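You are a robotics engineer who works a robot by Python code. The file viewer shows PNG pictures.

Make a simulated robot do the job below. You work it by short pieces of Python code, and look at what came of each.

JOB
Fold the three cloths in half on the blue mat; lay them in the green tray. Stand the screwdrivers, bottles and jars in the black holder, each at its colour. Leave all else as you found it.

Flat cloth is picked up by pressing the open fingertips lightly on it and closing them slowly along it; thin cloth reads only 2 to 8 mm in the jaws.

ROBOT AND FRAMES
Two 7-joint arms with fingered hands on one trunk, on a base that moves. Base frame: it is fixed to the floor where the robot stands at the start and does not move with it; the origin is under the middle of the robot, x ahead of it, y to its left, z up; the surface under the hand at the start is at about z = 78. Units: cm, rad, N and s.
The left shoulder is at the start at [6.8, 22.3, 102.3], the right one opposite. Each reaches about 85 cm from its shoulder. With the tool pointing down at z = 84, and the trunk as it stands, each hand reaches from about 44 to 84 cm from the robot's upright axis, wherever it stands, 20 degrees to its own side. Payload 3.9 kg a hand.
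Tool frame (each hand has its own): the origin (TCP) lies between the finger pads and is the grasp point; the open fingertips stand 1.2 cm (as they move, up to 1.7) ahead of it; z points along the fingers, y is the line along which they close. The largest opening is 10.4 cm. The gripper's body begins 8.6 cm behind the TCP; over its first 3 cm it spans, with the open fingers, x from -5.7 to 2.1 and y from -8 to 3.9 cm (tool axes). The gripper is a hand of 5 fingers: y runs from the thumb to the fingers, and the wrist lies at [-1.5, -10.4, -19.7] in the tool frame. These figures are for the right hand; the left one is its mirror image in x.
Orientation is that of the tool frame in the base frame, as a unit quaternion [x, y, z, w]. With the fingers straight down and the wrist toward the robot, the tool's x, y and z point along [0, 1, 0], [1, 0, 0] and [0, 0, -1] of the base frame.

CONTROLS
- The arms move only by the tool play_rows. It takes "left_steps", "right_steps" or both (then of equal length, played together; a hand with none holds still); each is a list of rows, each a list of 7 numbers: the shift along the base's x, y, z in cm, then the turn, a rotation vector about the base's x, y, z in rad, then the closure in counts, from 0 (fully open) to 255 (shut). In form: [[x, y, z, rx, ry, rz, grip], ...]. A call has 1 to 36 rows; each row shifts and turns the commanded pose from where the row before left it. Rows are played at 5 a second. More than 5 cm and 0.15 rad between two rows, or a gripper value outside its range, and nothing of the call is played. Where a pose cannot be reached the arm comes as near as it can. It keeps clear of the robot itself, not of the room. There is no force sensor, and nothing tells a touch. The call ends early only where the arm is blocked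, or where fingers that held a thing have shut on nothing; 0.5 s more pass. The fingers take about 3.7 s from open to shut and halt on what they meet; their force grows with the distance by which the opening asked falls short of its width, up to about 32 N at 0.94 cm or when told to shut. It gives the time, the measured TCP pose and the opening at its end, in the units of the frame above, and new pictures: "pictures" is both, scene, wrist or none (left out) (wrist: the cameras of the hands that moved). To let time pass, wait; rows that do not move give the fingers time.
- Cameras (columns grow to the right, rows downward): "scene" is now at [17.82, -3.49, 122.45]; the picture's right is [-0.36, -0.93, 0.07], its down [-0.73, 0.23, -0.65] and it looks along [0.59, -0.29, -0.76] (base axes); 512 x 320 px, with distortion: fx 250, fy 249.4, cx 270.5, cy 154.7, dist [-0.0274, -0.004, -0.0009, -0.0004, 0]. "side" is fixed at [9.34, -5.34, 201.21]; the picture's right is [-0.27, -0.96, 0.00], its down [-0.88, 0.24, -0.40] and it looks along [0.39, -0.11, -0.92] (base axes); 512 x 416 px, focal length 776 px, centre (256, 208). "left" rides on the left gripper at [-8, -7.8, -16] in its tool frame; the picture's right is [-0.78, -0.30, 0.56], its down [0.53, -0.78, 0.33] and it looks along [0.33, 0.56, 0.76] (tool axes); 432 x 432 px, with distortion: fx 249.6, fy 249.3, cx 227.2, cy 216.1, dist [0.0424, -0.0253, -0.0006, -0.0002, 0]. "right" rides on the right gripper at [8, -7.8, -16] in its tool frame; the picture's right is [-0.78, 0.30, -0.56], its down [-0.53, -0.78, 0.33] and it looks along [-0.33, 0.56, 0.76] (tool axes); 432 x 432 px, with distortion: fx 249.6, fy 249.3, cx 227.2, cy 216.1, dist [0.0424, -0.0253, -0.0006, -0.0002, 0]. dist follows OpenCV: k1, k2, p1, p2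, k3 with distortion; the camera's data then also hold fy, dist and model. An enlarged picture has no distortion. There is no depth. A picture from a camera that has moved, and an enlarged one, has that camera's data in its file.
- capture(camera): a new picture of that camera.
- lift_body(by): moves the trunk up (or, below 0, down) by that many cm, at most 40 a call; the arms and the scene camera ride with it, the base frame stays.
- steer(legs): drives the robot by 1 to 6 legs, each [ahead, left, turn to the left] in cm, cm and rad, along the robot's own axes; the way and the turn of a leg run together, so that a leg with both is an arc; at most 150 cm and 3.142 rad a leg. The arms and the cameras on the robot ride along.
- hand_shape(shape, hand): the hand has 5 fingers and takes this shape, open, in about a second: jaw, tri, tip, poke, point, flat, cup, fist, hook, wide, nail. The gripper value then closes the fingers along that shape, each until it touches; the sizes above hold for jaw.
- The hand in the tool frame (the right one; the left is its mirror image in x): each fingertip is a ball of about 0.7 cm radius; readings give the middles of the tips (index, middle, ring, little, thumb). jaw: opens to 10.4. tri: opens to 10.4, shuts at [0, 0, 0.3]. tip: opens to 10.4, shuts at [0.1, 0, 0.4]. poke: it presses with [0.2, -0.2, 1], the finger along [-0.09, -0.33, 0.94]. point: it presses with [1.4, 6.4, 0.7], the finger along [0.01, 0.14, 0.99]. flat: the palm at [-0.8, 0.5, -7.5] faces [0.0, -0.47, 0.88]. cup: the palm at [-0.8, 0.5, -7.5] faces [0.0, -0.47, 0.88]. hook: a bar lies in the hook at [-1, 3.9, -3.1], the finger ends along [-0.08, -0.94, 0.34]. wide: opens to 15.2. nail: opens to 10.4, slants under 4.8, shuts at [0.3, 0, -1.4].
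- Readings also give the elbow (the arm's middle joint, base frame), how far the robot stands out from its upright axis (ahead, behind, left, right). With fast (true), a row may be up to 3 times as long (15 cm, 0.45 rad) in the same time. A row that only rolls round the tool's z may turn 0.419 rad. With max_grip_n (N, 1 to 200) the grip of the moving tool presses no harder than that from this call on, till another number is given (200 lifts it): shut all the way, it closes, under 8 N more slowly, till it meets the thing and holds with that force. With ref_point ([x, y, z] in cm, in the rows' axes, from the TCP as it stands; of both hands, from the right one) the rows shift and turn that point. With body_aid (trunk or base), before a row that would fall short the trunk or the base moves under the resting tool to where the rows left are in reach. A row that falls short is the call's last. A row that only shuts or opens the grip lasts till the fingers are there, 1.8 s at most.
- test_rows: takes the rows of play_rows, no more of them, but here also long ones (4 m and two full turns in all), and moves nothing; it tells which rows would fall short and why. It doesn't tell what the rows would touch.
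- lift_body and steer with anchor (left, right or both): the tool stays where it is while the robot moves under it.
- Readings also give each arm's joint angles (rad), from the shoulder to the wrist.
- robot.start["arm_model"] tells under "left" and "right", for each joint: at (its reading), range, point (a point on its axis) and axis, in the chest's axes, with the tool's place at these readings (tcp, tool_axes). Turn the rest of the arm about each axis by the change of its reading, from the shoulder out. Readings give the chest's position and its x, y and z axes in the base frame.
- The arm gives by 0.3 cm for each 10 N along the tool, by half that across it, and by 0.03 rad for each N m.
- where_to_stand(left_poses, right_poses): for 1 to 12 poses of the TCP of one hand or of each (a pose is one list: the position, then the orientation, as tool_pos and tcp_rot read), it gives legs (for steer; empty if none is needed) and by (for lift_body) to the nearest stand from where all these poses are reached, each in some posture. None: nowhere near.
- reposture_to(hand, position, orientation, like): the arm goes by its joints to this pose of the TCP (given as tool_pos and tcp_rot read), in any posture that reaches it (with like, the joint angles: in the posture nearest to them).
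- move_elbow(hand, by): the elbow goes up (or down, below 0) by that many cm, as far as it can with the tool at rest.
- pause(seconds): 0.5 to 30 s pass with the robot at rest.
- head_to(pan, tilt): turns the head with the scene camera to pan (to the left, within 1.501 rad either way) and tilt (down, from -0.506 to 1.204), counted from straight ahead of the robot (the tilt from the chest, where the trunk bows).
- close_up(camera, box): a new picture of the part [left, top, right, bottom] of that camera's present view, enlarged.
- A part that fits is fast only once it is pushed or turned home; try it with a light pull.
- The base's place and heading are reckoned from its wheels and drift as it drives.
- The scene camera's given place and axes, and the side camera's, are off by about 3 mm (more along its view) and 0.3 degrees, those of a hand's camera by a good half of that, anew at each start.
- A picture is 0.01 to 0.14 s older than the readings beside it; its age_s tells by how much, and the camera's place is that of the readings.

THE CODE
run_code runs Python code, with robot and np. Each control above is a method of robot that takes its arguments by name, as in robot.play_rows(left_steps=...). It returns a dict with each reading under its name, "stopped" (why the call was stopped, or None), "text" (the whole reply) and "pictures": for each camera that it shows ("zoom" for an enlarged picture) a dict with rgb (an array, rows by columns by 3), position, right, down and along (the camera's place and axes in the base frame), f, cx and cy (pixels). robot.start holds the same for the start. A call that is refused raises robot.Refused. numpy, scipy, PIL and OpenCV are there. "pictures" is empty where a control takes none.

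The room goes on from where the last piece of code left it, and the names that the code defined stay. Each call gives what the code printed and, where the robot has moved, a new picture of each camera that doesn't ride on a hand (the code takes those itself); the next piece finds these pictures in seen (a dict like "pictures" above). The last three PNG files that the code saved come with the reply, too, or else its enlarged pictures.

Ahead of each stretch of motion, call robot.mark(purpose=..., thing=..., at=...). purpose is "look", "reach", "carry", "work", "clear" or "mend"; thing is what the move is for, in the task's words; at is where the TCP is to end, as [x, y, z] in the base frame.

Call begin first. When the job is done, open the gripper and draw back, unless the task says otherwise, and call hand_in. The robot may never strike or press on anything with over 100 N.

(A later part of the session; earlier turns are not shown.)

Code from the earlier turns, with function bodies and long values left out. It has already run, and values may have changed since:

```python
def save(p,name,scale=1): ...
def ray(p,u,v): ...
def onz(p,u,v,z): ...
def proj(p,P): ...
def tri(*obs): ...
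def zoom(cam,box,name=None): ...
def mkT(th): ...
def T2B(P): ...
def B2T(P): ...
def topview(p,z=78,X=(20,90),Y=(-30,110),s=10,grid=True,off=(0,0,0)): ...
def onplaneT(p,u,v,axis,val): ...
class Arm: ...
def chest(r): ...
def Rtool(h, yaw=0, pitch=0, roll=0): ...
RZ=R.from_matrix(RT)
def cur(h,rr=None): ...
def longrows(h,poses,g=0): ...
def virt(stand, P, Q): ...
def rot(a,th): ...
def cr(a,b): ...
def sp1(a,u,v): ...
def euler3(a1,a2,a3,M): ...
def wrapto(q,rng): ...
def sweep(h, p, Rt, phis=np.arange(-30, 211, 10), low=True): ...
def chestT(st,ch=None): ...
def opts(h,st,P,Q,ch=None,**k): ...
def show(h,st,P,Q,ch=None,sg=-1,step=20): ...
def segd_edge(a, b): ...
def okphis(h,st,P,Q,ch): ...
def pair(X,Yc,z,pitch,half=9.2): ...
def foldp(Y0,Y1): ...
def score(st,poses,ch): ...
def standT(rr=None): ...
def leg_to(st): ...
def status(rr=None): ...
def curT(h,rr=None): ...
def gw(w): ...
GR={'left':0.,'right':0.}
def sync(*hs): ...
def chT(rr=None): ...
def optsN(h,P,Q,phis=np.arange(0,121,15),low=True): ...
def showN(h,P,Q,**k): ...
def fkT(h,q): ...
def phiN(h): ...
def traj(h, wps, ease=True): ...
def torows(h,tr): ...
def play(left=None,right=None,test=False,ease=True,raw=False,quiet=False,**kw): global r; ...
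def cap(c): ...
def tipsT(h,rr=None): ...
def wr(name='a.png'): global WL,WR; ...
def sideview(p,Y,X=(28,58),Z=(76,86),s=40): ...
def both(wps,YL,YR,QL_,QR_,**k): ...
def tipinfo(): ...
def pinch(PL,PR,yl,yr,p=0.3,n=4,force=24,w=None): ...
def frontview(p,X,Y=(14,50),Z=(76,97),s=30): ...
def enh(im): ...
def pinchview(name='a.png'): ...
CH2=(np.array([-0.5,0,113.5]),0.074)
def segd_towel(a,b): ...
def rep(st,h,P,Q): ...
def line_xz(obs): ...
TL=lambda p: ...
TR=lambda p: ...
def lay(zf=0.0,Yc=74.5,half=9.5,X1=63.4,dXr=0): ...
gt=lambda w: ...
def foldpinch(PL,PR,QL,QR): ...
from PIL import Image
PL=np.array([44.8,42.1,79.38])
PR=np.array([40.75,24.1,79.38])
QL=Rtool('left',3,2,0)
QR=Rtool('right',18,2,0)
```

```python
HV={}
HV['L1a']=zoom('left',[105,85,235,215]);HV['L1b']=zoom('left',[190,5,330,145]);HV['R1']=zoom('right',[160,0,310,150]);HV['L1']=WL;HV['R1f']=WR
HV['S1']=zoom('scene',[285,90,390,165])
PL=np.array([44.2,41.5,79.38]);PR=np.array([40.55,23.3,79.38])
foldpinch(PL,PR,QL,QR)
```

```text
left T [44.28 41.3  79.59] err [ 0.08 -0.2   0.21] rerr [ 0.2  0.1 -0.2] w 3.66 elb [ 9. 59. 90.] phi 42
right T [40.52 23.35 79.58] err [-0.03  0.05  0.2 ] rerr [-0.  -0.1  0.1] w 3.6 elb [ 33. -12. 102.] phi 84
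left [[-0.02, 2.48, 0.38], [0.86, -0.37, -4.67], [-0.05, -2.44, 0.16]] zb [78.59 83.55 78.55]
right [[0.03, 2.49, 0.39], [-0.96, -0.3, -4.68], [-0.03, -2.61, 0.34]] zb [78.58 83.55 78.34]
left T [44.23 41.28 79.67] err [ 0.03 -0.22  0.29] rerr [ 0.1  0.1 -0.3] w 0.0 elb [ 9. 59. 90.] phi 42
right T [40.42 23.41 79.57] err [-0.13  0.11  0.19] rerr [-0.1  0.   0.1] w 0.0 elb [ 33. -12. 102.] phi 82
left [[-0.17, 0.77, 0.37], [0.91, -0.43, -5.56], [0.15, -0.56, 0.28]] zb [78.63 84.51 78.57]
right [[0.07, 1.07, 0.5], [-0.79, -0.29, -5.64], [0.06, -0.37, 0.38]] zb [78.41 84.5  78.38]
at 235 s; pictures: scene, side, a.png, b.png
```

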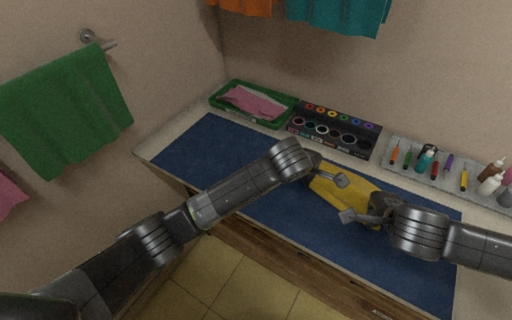

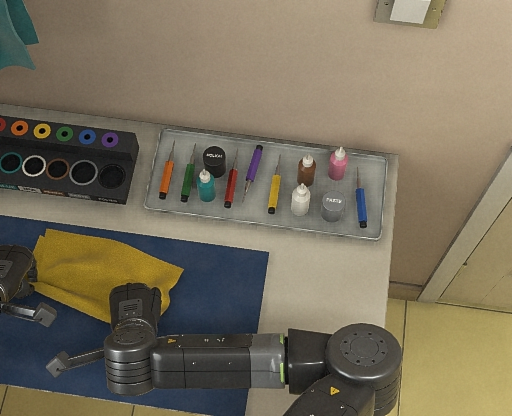

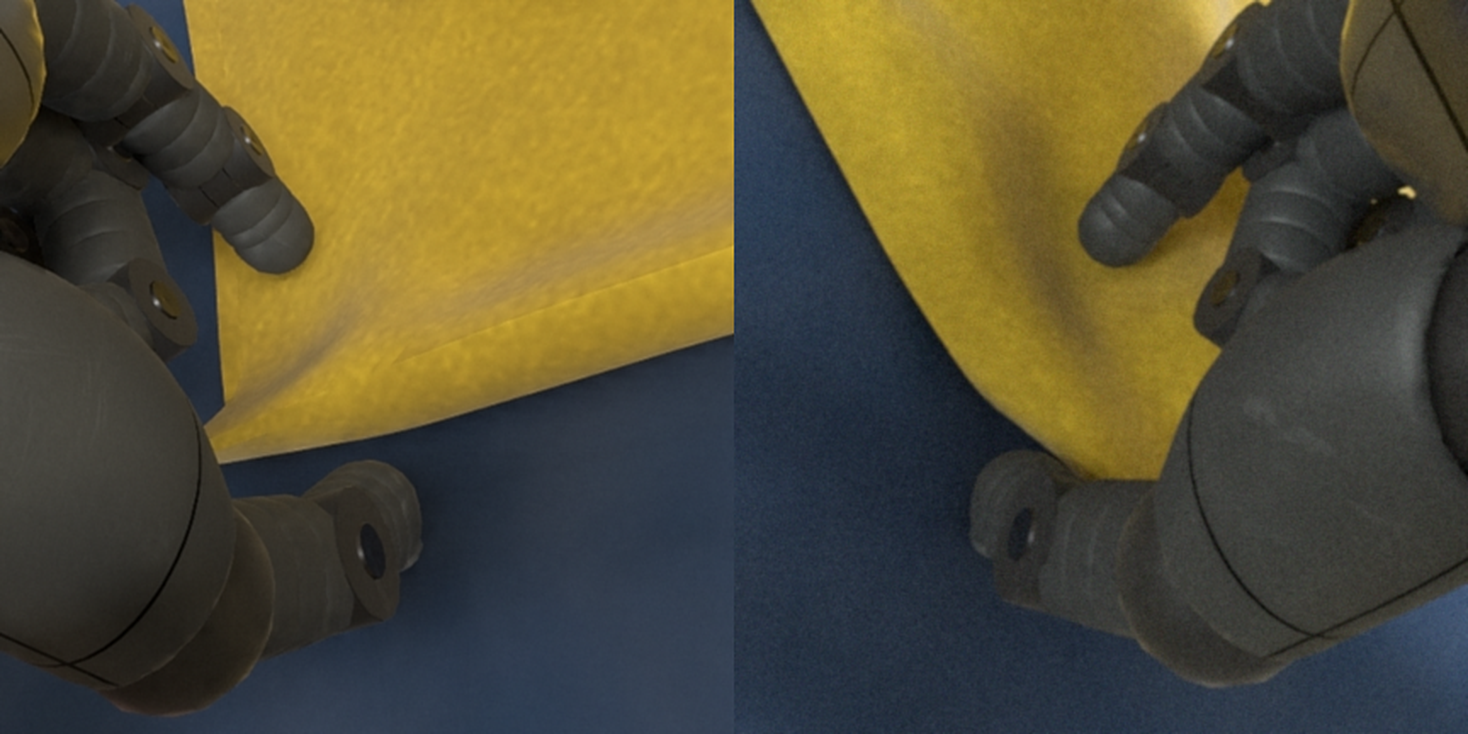

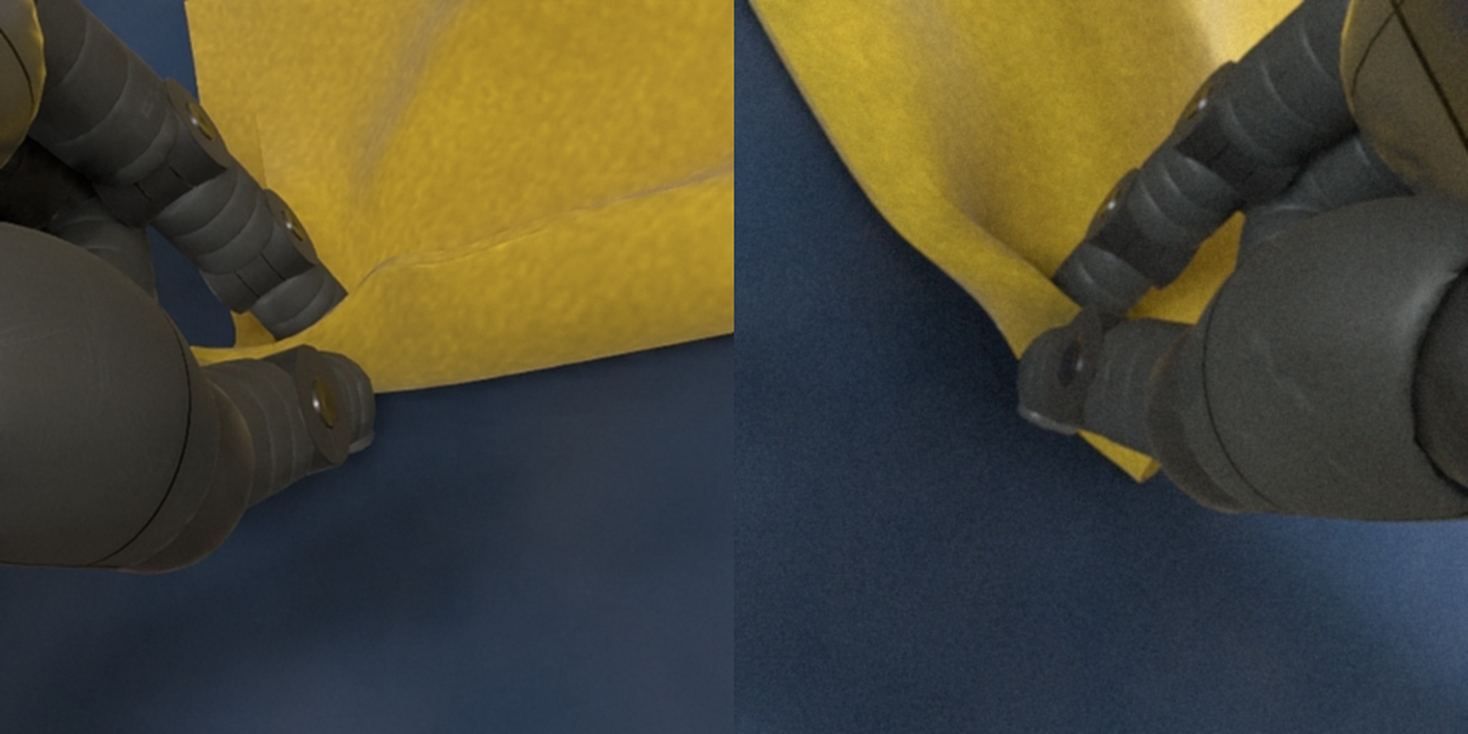

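```python
robot.mark(purpose="carry",thing="yellow cloth",at=list(T2B([63.3,74.3,83.5])))
play(left=[(3,[45.4,41.4,82.5],Rtool('left',4,5,0),255),(5,[49.5,42.2,89.5],Rtool('left',8,12,0),255),(4,[50.5,46,93.6],Rtool('left',12,20,0),255)],
     right=[(3,[41.8,23.2,82.5],Rtool('right',19,5,0),255),(5,[46.5,23.9,89.5],Rtool('right',22,12,0),255),(4,[49,27.5,93.6],Rtool('right',26,20,0),255)])
wr()
```

```text
left T [50.5  46.   93.59] err [ 0.    0.   -0.01] rerr [0.2 0.2 0. ] w 0.0 elb [13. 60. 94.] phi 42
right T [49.01 27.57 93.65] err [0.01 0.07 0.05] rerr [ 0.3 -0.1 -0.2] w 0.0 elb [ 34. -11. 106.] phi 82
at 239 s; pictures: scene, side, a.png
```

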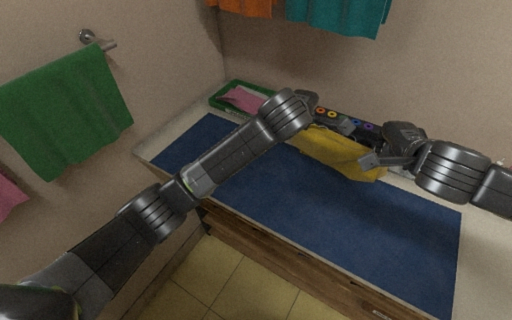

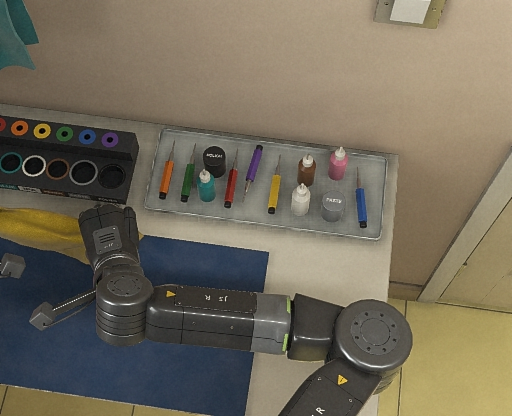

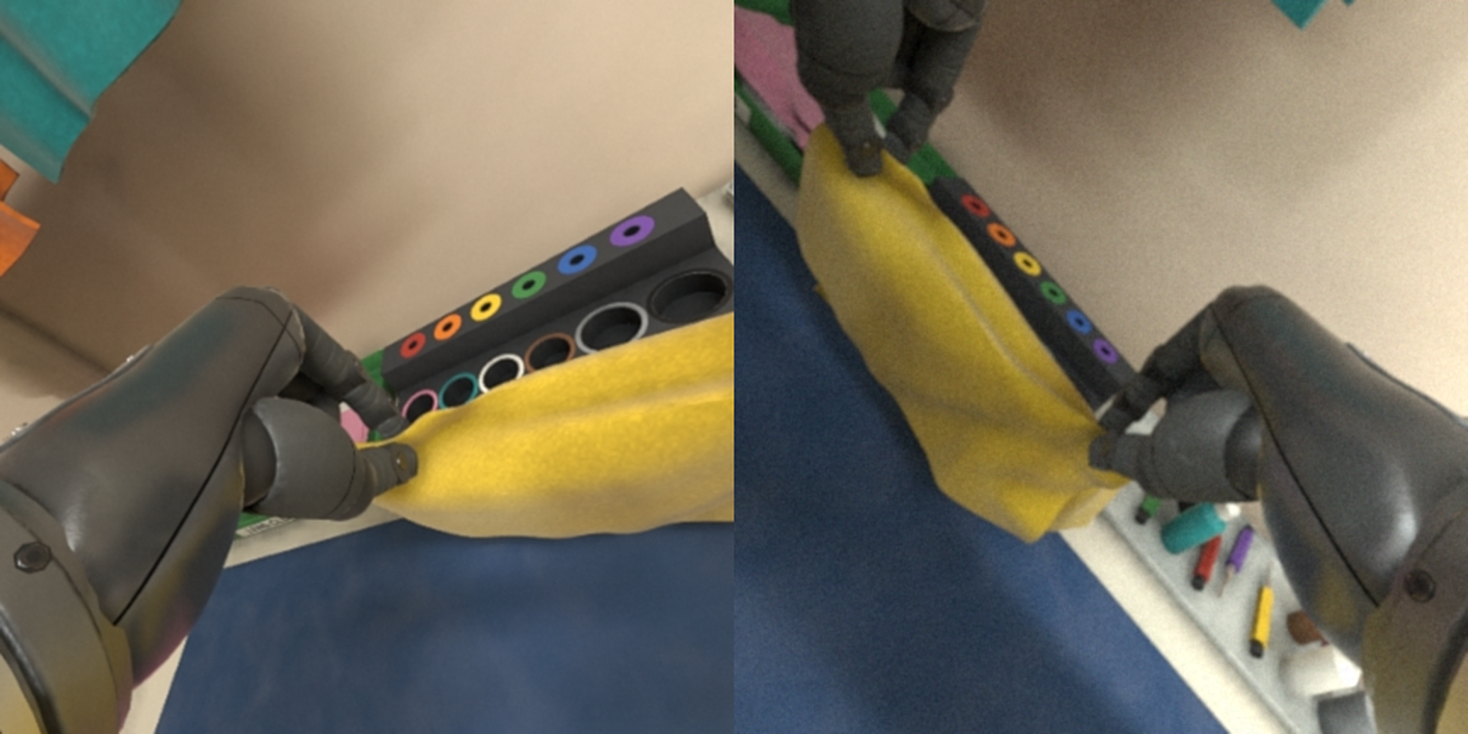

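```python
HV['L2a']=zoom('left',[220,150,330,260]);HV['L2b']=zoom('left',[310,100,432,222]);HV['R2']=zoom('right',[110,100,240,230])
play(left=[(7,[50,60,94.6],Rtool('left',17,27,0),255),(5,[49.9,70.5,94.8],TL(30),255)],
     right=[(7,[49.6,41.5,94.6],Rtool('right',30,27,0),255),(5,[49.9,52,94.8],TR(30),255)])
r=robot.steer(legs=[leg_to((6.7,28.7,22))]);sync();status()
wr()
```

```text
left T [49.86 70.51 94.83] err [-0.04  0.01  0.03] rerr [ 0.1 -0.2 -0.3] w 0.0 elb [ 4. 70. 95.] phi 48
right T [49.87 52.14 94.79] err [-0.03  0.14 -0.01] rerr [ 0.   0.  -0.1] w 0.0 elb [ 38.  11. 104.] phi 76
t 244.7 stop None stand [ 6.89 28.8  22.12] chest [  6.16  28.66 113.39]
left T [61.2  74.94 94.83] w 0.0 elb [15. 75. 95.] q [ 0.9   0.58 -0.62  1.64  0.29 -0.99  0.63]
right T [61.11 56.5  94.84] w 0.0 elb [ 49.  15. 104.] q [ 1.35  0.25 -1.4   1.65  0.18 -1.27  1.31]
at 246 s; pictures: scene, side, a.png
```

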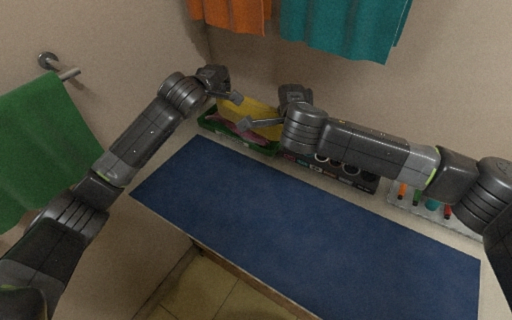

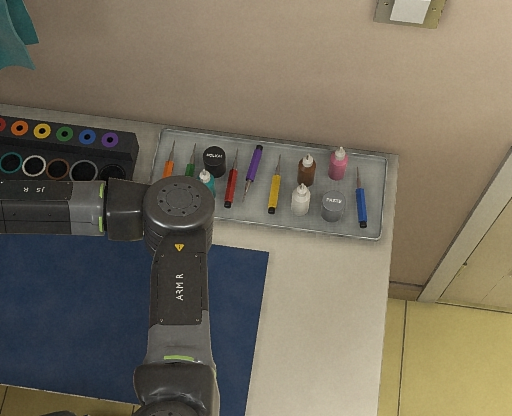

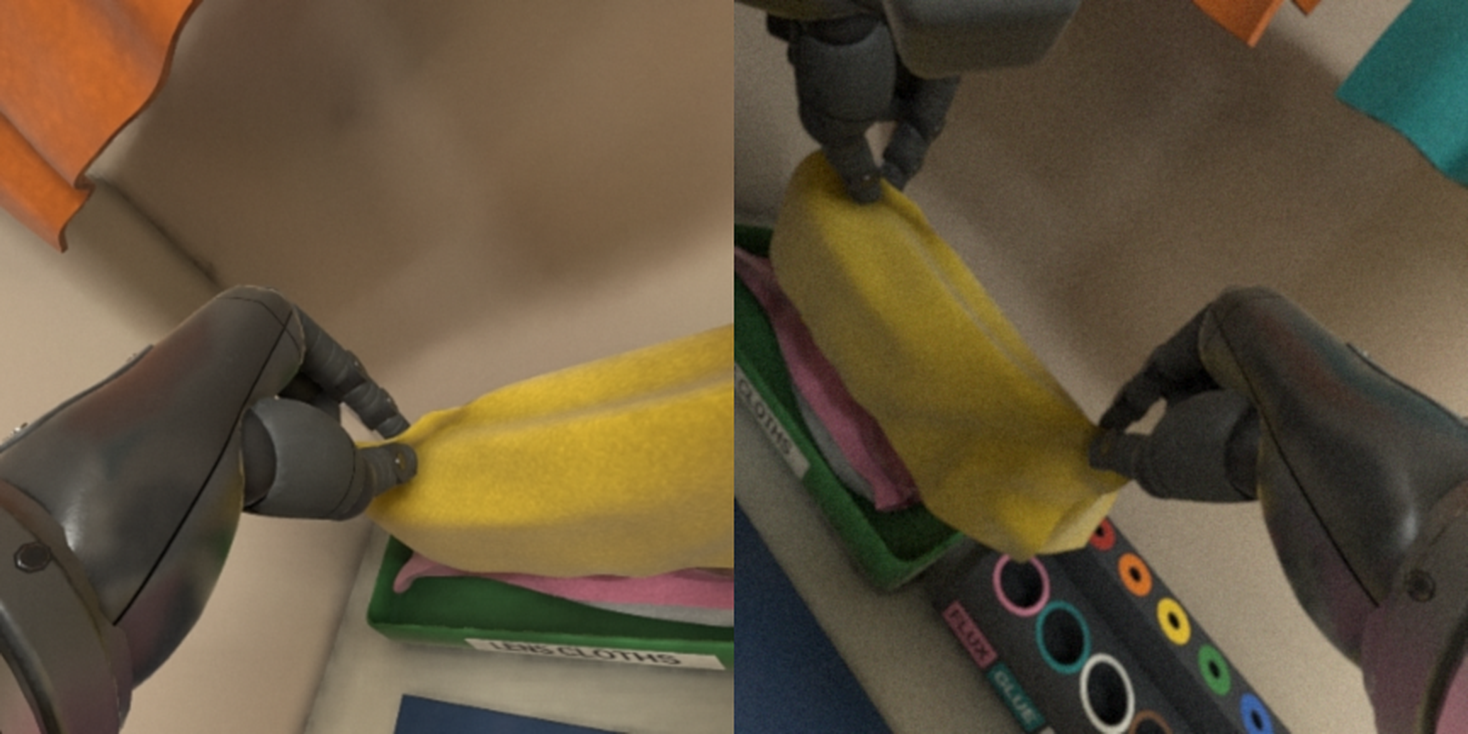

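```python
HV['R3']=zoom('right',[110,290,330,432])
GR['left']=255;GR['right']=255
play(left=[(6,[68.5,82.9,95.0],TL(35),255),(5,[73.6,83.5,94.0],TL(36),255)],
     right=[(6,[68.5,64.4,95.0],TR(35),255),(5,[73.6,65.0,94.0],TR(36),255)])
wr()
save(zoom('scene',[185,60,315,170]),'b.png',1.5)
```

```text
left T [73.68 83.57 93.96] err [ 0.08  0.07 -0.04] rerr [-0.1  0.   0.1] w 0.0 elb [ 25.  70. 101.] phi 44
right T [73.67 65.05 93.93] err [ 0.07  0.05 -0.07] rerr [ 0.   0.1 -0. ] w 0.0 elb [ 46.  25. 106.] phi 82
at 251 s; pictures: scene, side, a.png, b.png
```

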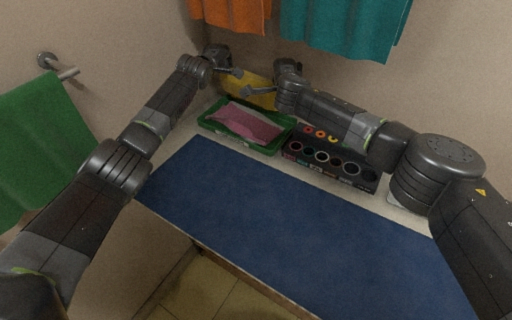

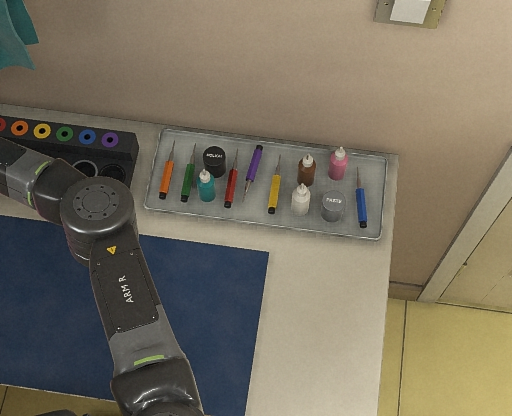

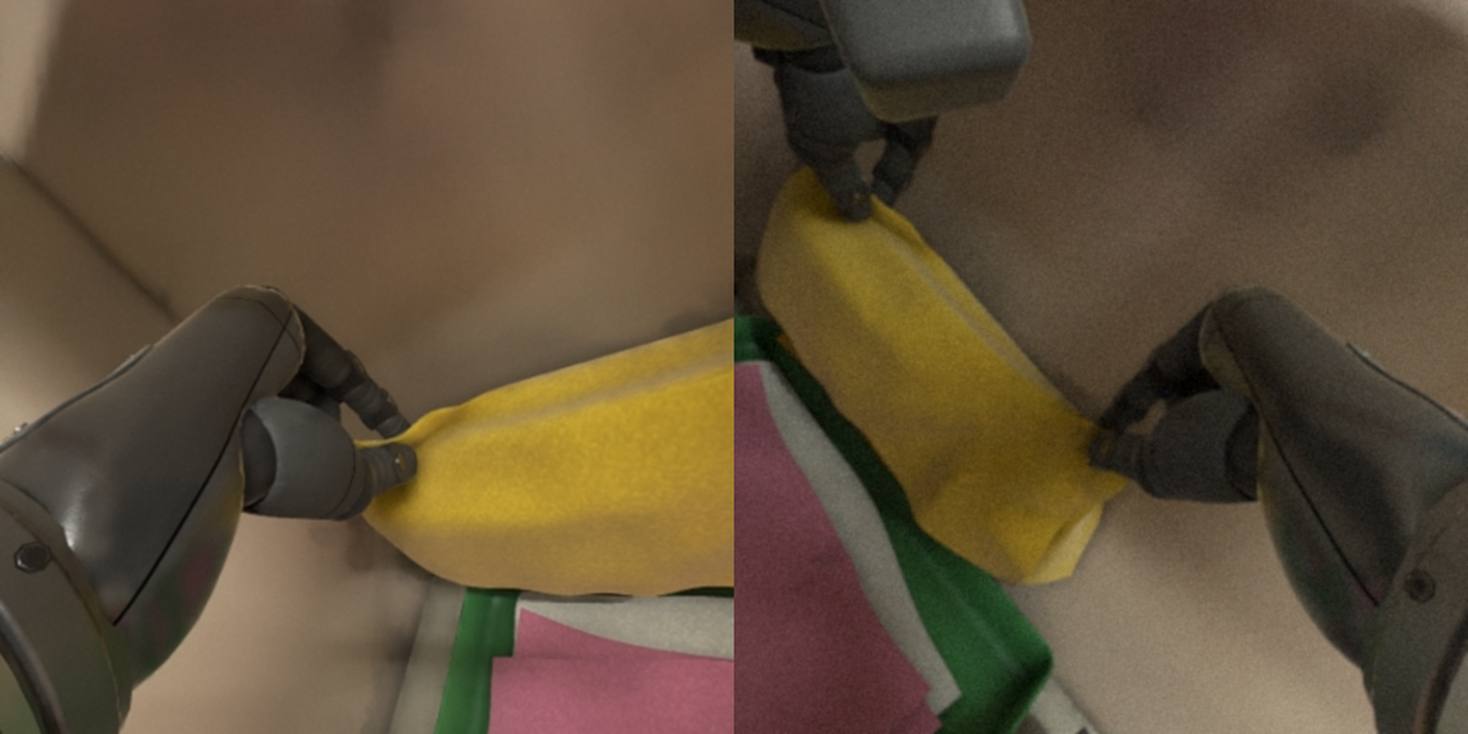

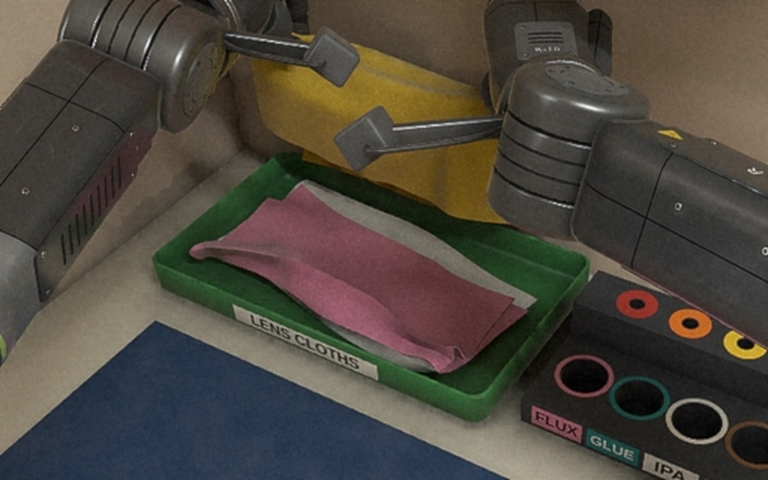

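```python
zs=zoom('scene',[215,80,290,130],'a.png');zr=zoom('right',[0,150,110,260],'b.png');zr2=zoom('right',[100,250,230,380],'c.png')
print(zs['rgb'].shape)
```

```text
(320, 512, 3)
at 251 s; pictures: a.png, b.png, c.png
```

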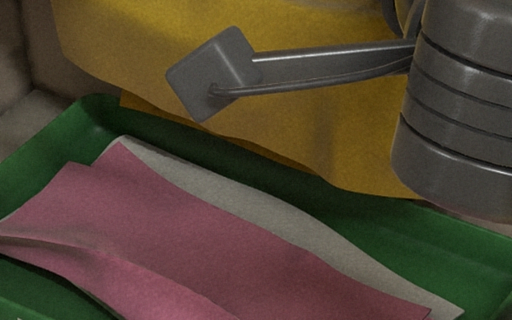

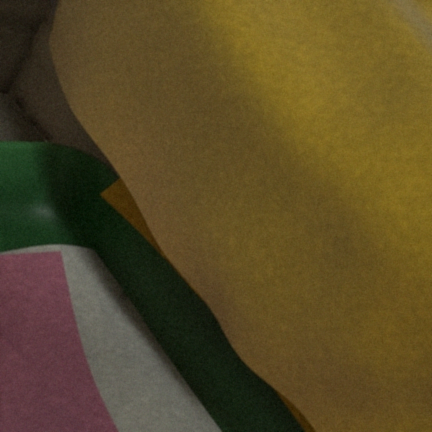

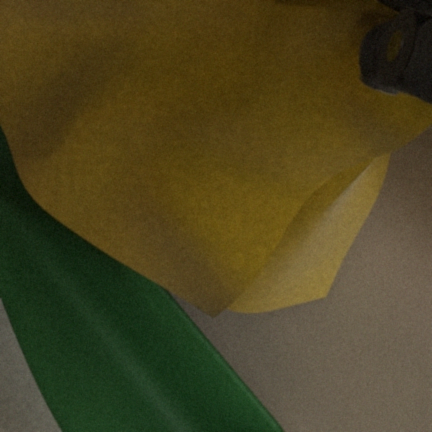

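```python
print(tri((zs,120,104),(zr,100,193)), B2T(tri((zs,120,104),(zr,100,193))[0]) if isinstance(tri((zs,120,104),(zr,100,193)),tuple) else B2T(tri((zs,120,104),(zr,100,193))))
for X in (72,74,76,78): print(X,onplaneT(zr2,214,316,0,X),onplaneT(zr2,327,297,0,X),onplaneT(zr,100,193,0,X),onplaneT(zr,70,110,0,X),onplaneT(zs,66,60,0,X))
```

```text
(array([101.99,  48.39,  82.82]), [0.06906969858263505, 0.0690696985826657]) [74.23 85.04 82.82]
72 [72.   63.98 86.5 ] [72.   62.49 89.24] [72.   82.38 85.18] [72.   84.32 86.09] [72.   86.4  86.52]
74 [74.   64.03 84.49] [74.   62.35 87.57] [74.   84.75 83.  ] [74.   86.93 84.03] [74.   88.29 84.8 ]
76 [76.   64.08 82.47] [76.   62.21 85.9 ] [76.   87.12 80.82] [76.   89.55 81.96] [76.   90.18 83.08]
78 [78.   64.13 80.46] [78.   62.07 84.23] [78.   89.49 78.64] [78.   92.16 79.9 ] [78.   92.07 81.36]
at 251 s; pictures: none, as the robot has not moved
```

```python
lay(zf=1.0,Yc=74.3,half=9.25,X1=64.0)
wr()
save(zoom('scene',[185,60,315,170]),'b.png',1.5)
```

```text
left T [64.04 83.5  82.25] err [ 0.04 -0.05 -0.05] rerr [0.2 0.1 0.1] w 0.0 elb [17. 73. 96.] phi 50
right T [63.98 65.07 82.28] err [-0.02  0.02 -0.02] rerr [-0.   0.1 -0. ] w 0.0 elb [ 44.  25. 101.] phi 78
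at 254 s; pictures: scene, side, a.png, b.png
```

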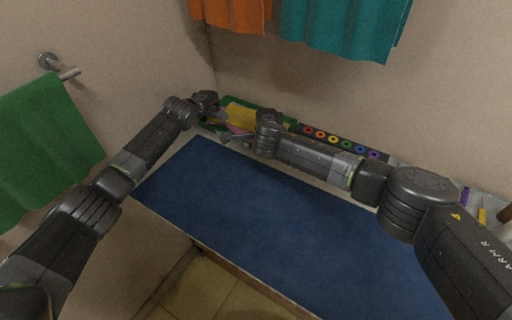

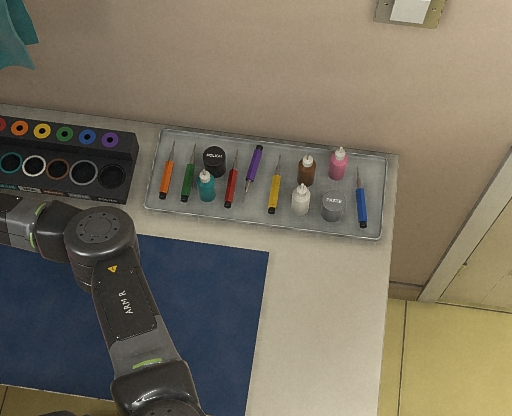

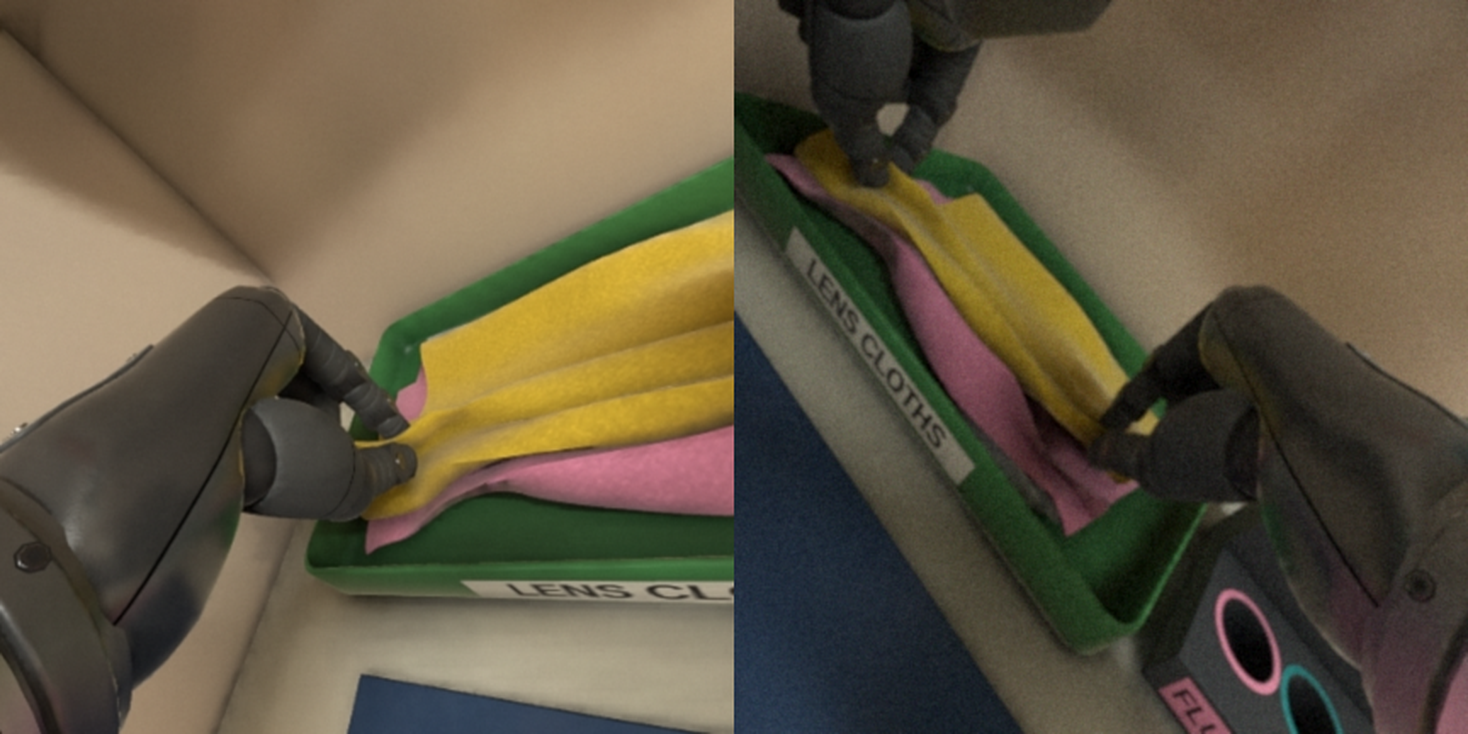

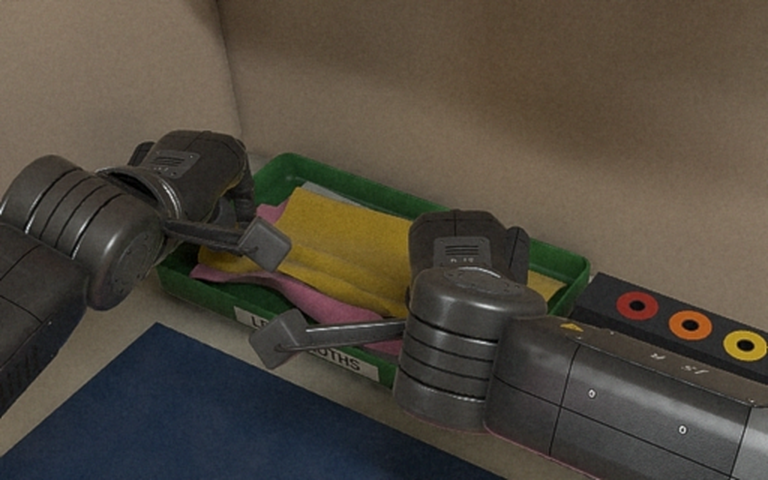

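```python
play(left=[(4,[62.8,83.7,82.2],TL(22),255)],right=[(4,[62.8,65.0,82.0],TR(22),255)])
a=zoom('left',[190,120,432,362]);b=zoom('right',[10,60,290,340])
save(np.hstack([a['rgb'],b['rgb']]),'a.png',1.7)
zs=zoom('scene',[185,60,315,170]);save(zs,'b.png',1.5)
Image.fromarray(np.vstack([topview(b,79.8,X=(56,80),Y=(56,93),s=30),topview(a,79.8,X=(56,80),Y=(56,93),s=30)])).save('c.png')
```

```text
left T [62.83 83.67 82.16] err [ 0.03 -0.03 -0.04] rerr [ 0.  -0.   0.1] w 0.0 elb [16. 74. 96.] phi 50
right T [62.77 64.99 81.95] err [-0.03 -0.01 -0.05] rerr [ 0.1 -0.2 -0.1] w 0.0 elb [ 44.  25. 101.] phi 76
at 255 s; pictures: scene, side, a.png, b.png, c.png
```

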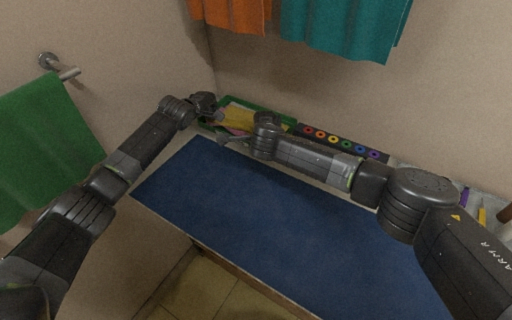

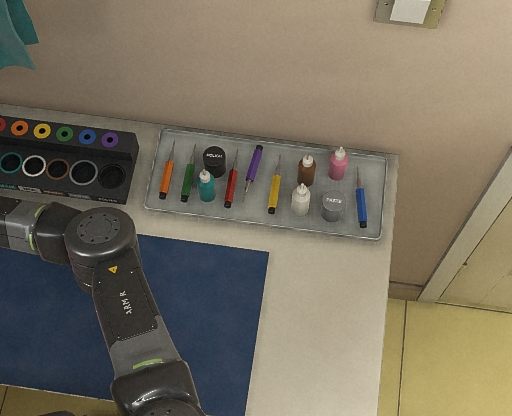

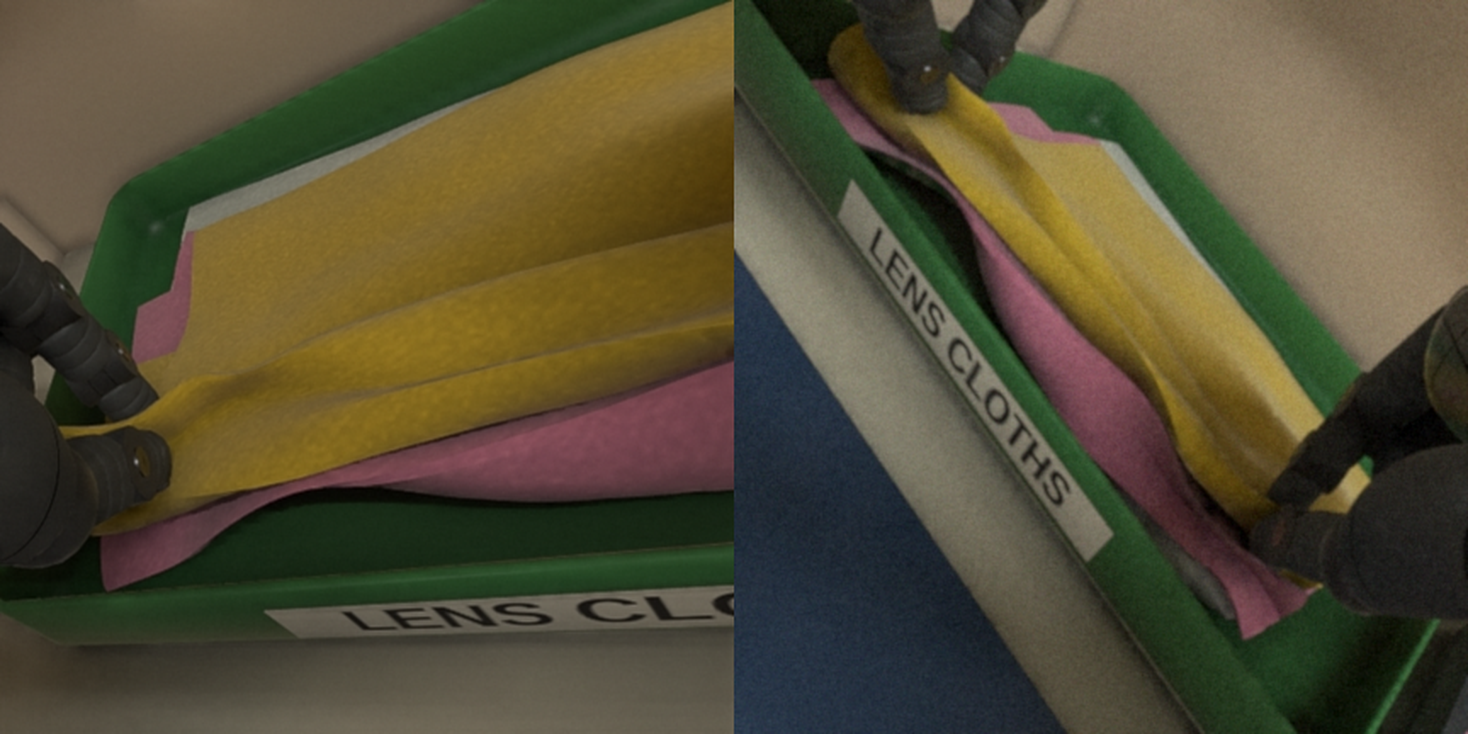

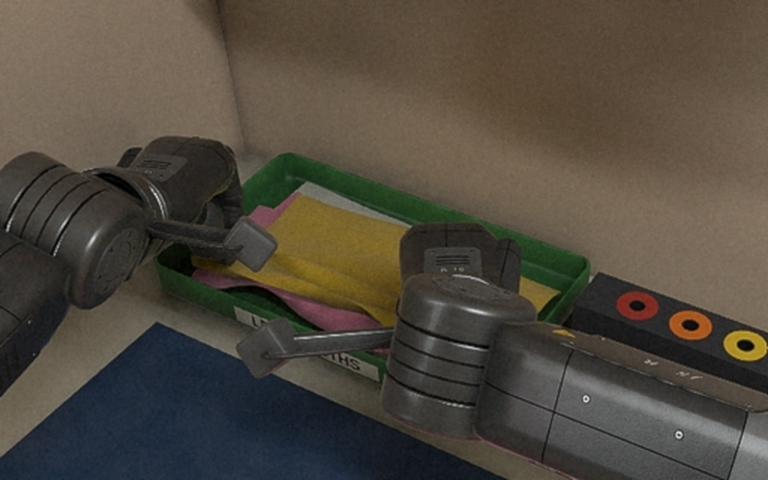

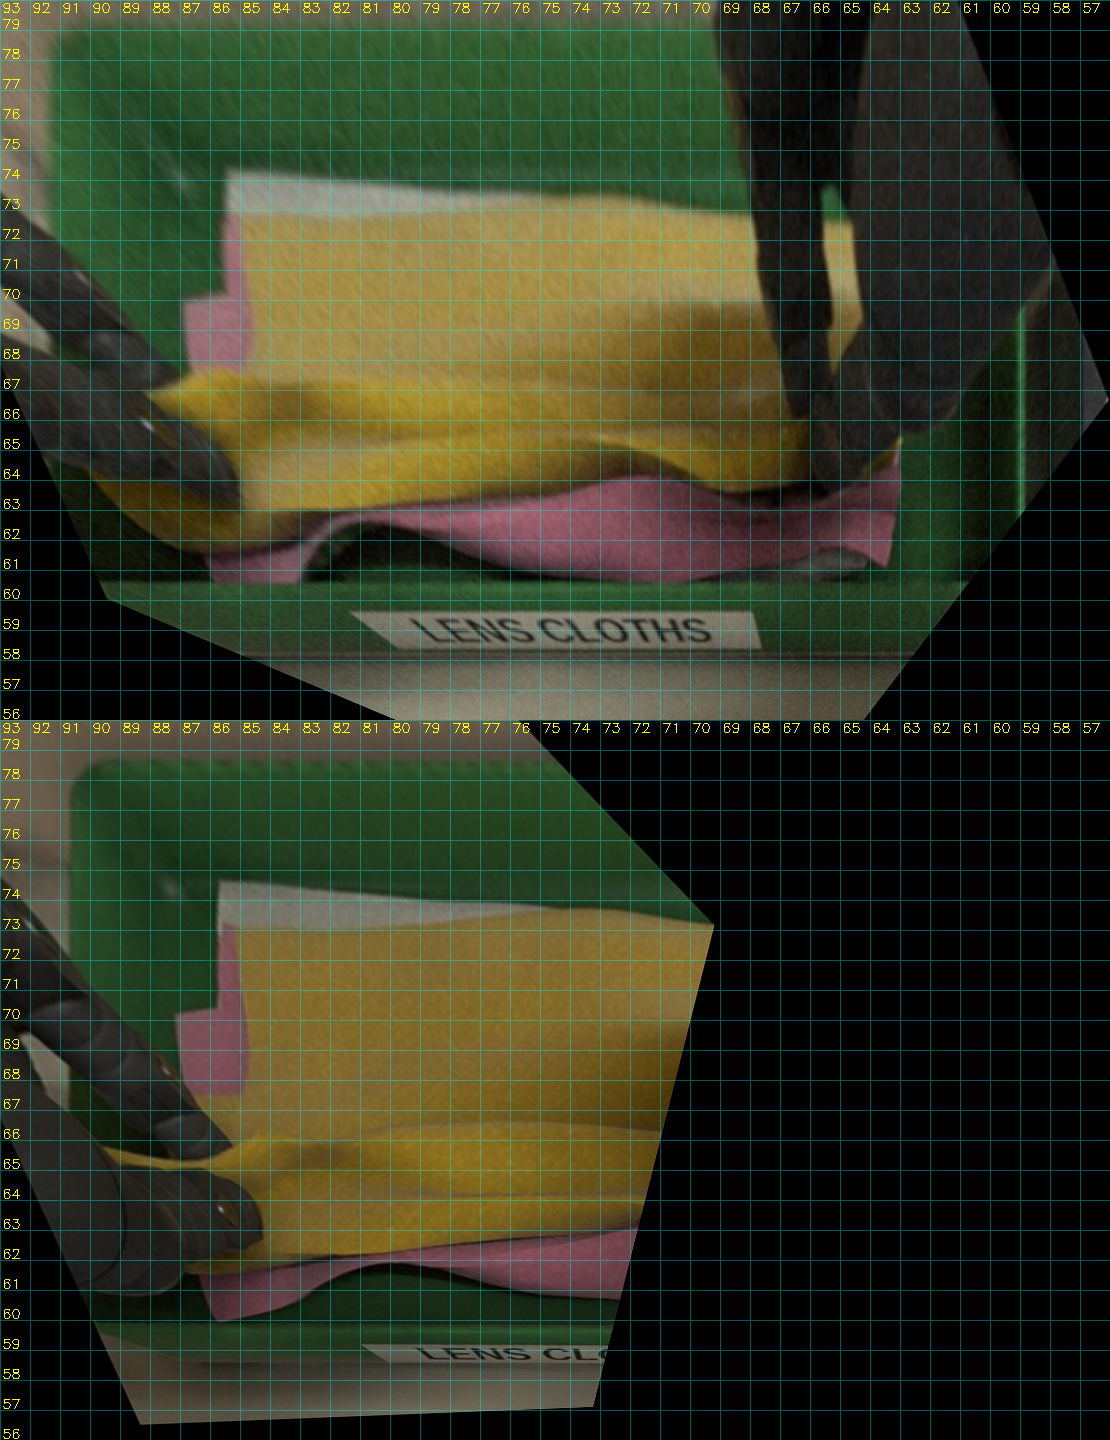

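```python
robot.mark(purpose="mend",thing="yellow cloth",at=list(T2B([73.8,74.3,90.5])))
wp=[(4,66.0,86.2,27),(4,71.0,89.8,33),(3,73.9,90.6,35)]
play(left=[(n,[X,83.6,z_],TL(p),255) for n,X,z_,p in wp],right=[(n,[X,65.0,z_],TR(p),255) for n,X,z_,p in wp])
a=zoom('left',[190,190,432,432]);b=zoom('right',[0,90,290,380])
save(np.hstack([a['rgb'],b['rgb']]),'a.png',1.7)
zs=zoom('scene',[200,65,300,130]);save(zs,'b.png',1.7)
```

```text
left T [73.96 83.64 90.61] err [0.06 0.04 0.01] rerr [ 0.1 -0.1  0. ] w 0.0 elb [ 25.  69. 101.] phi 44
right T [73.9  65.05 90.54] err [-0.    0.05 -0.06] rerr [0.  0.  0.1] w 0.0 elb [ 45.  26. 105.] phi 78
at 259 s; pictures: scene, side, a.png, b.png
```

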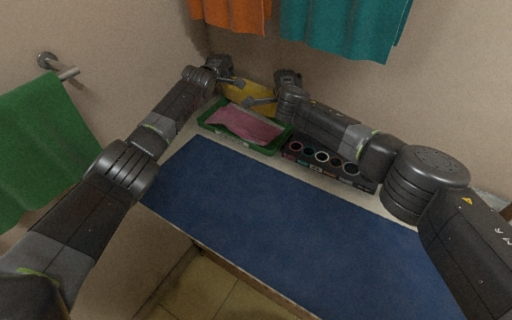

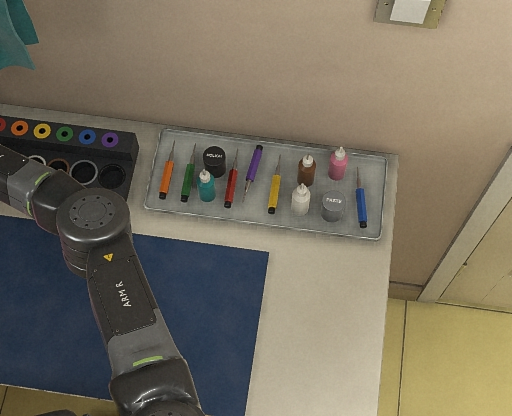

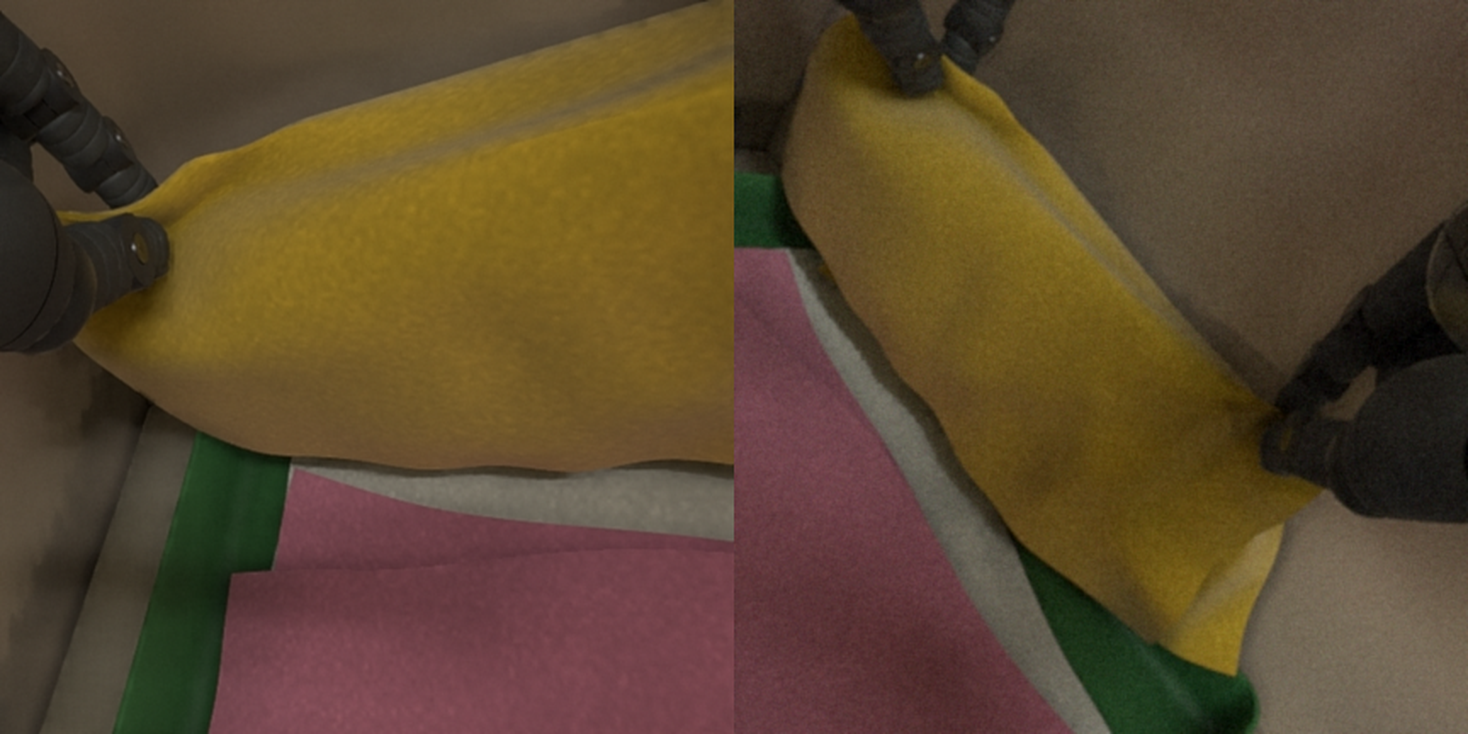

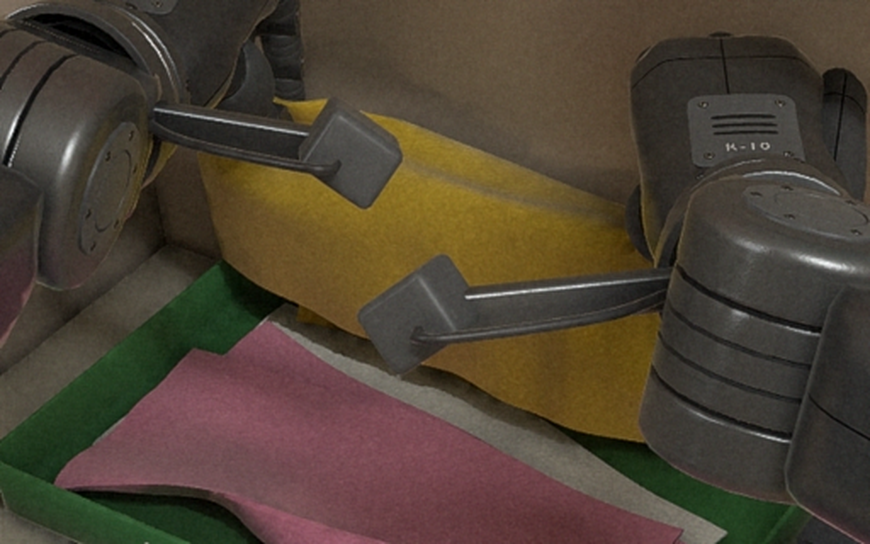

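```python
robot.mark(purpose="carry",thing="yellow cloth",at=list(T2B([64,74.3,82.2])))
wp=[(4,73.5,87.2,34),(2,72.0,86.0,33),(4,68.0,84.4,28),(4,64.4,82.3,24)]
play(left=[(n,[X,83.6,z_],TL(p),255) for n,X,z_,p in wp],right=[(n,[X,65.0,z_],TR(p),255) for n,X,z_,p in wp])
a=zoom('left',[190,120,432,362]);b=zoom('right',[10,60,290,340])
save(np.hstack([a['rgb'],b['rgb']]),'a.png',1.7)
zs=zoom('scene',[185,60,315,170]);save(zs,'b.png',1.5)
Image.fromarray(np.vstack([topview(b,79.8,X=(56,80),Y=(56,93),s=30),topview(a,79.8,X=(56,80),Y=(56,93),s=30)])).save('c.png')
```

```text
left T [64.47 83.61 82.28] err [ 0.07  0.01 -0.02] rerr [-0.   0.1  0.1] w 0.0 elb [18. 73. 96.] phi 50
right T [64.42 64.99 82.27] err [ 0.02 -0.01 -0.03] rerr [-0.1 -0.  -0.1] w 0.0 elb [ 44.  25. 101.] phi 78
at 262 s; pictures: scene, side, a.png, b.png, c.png
```

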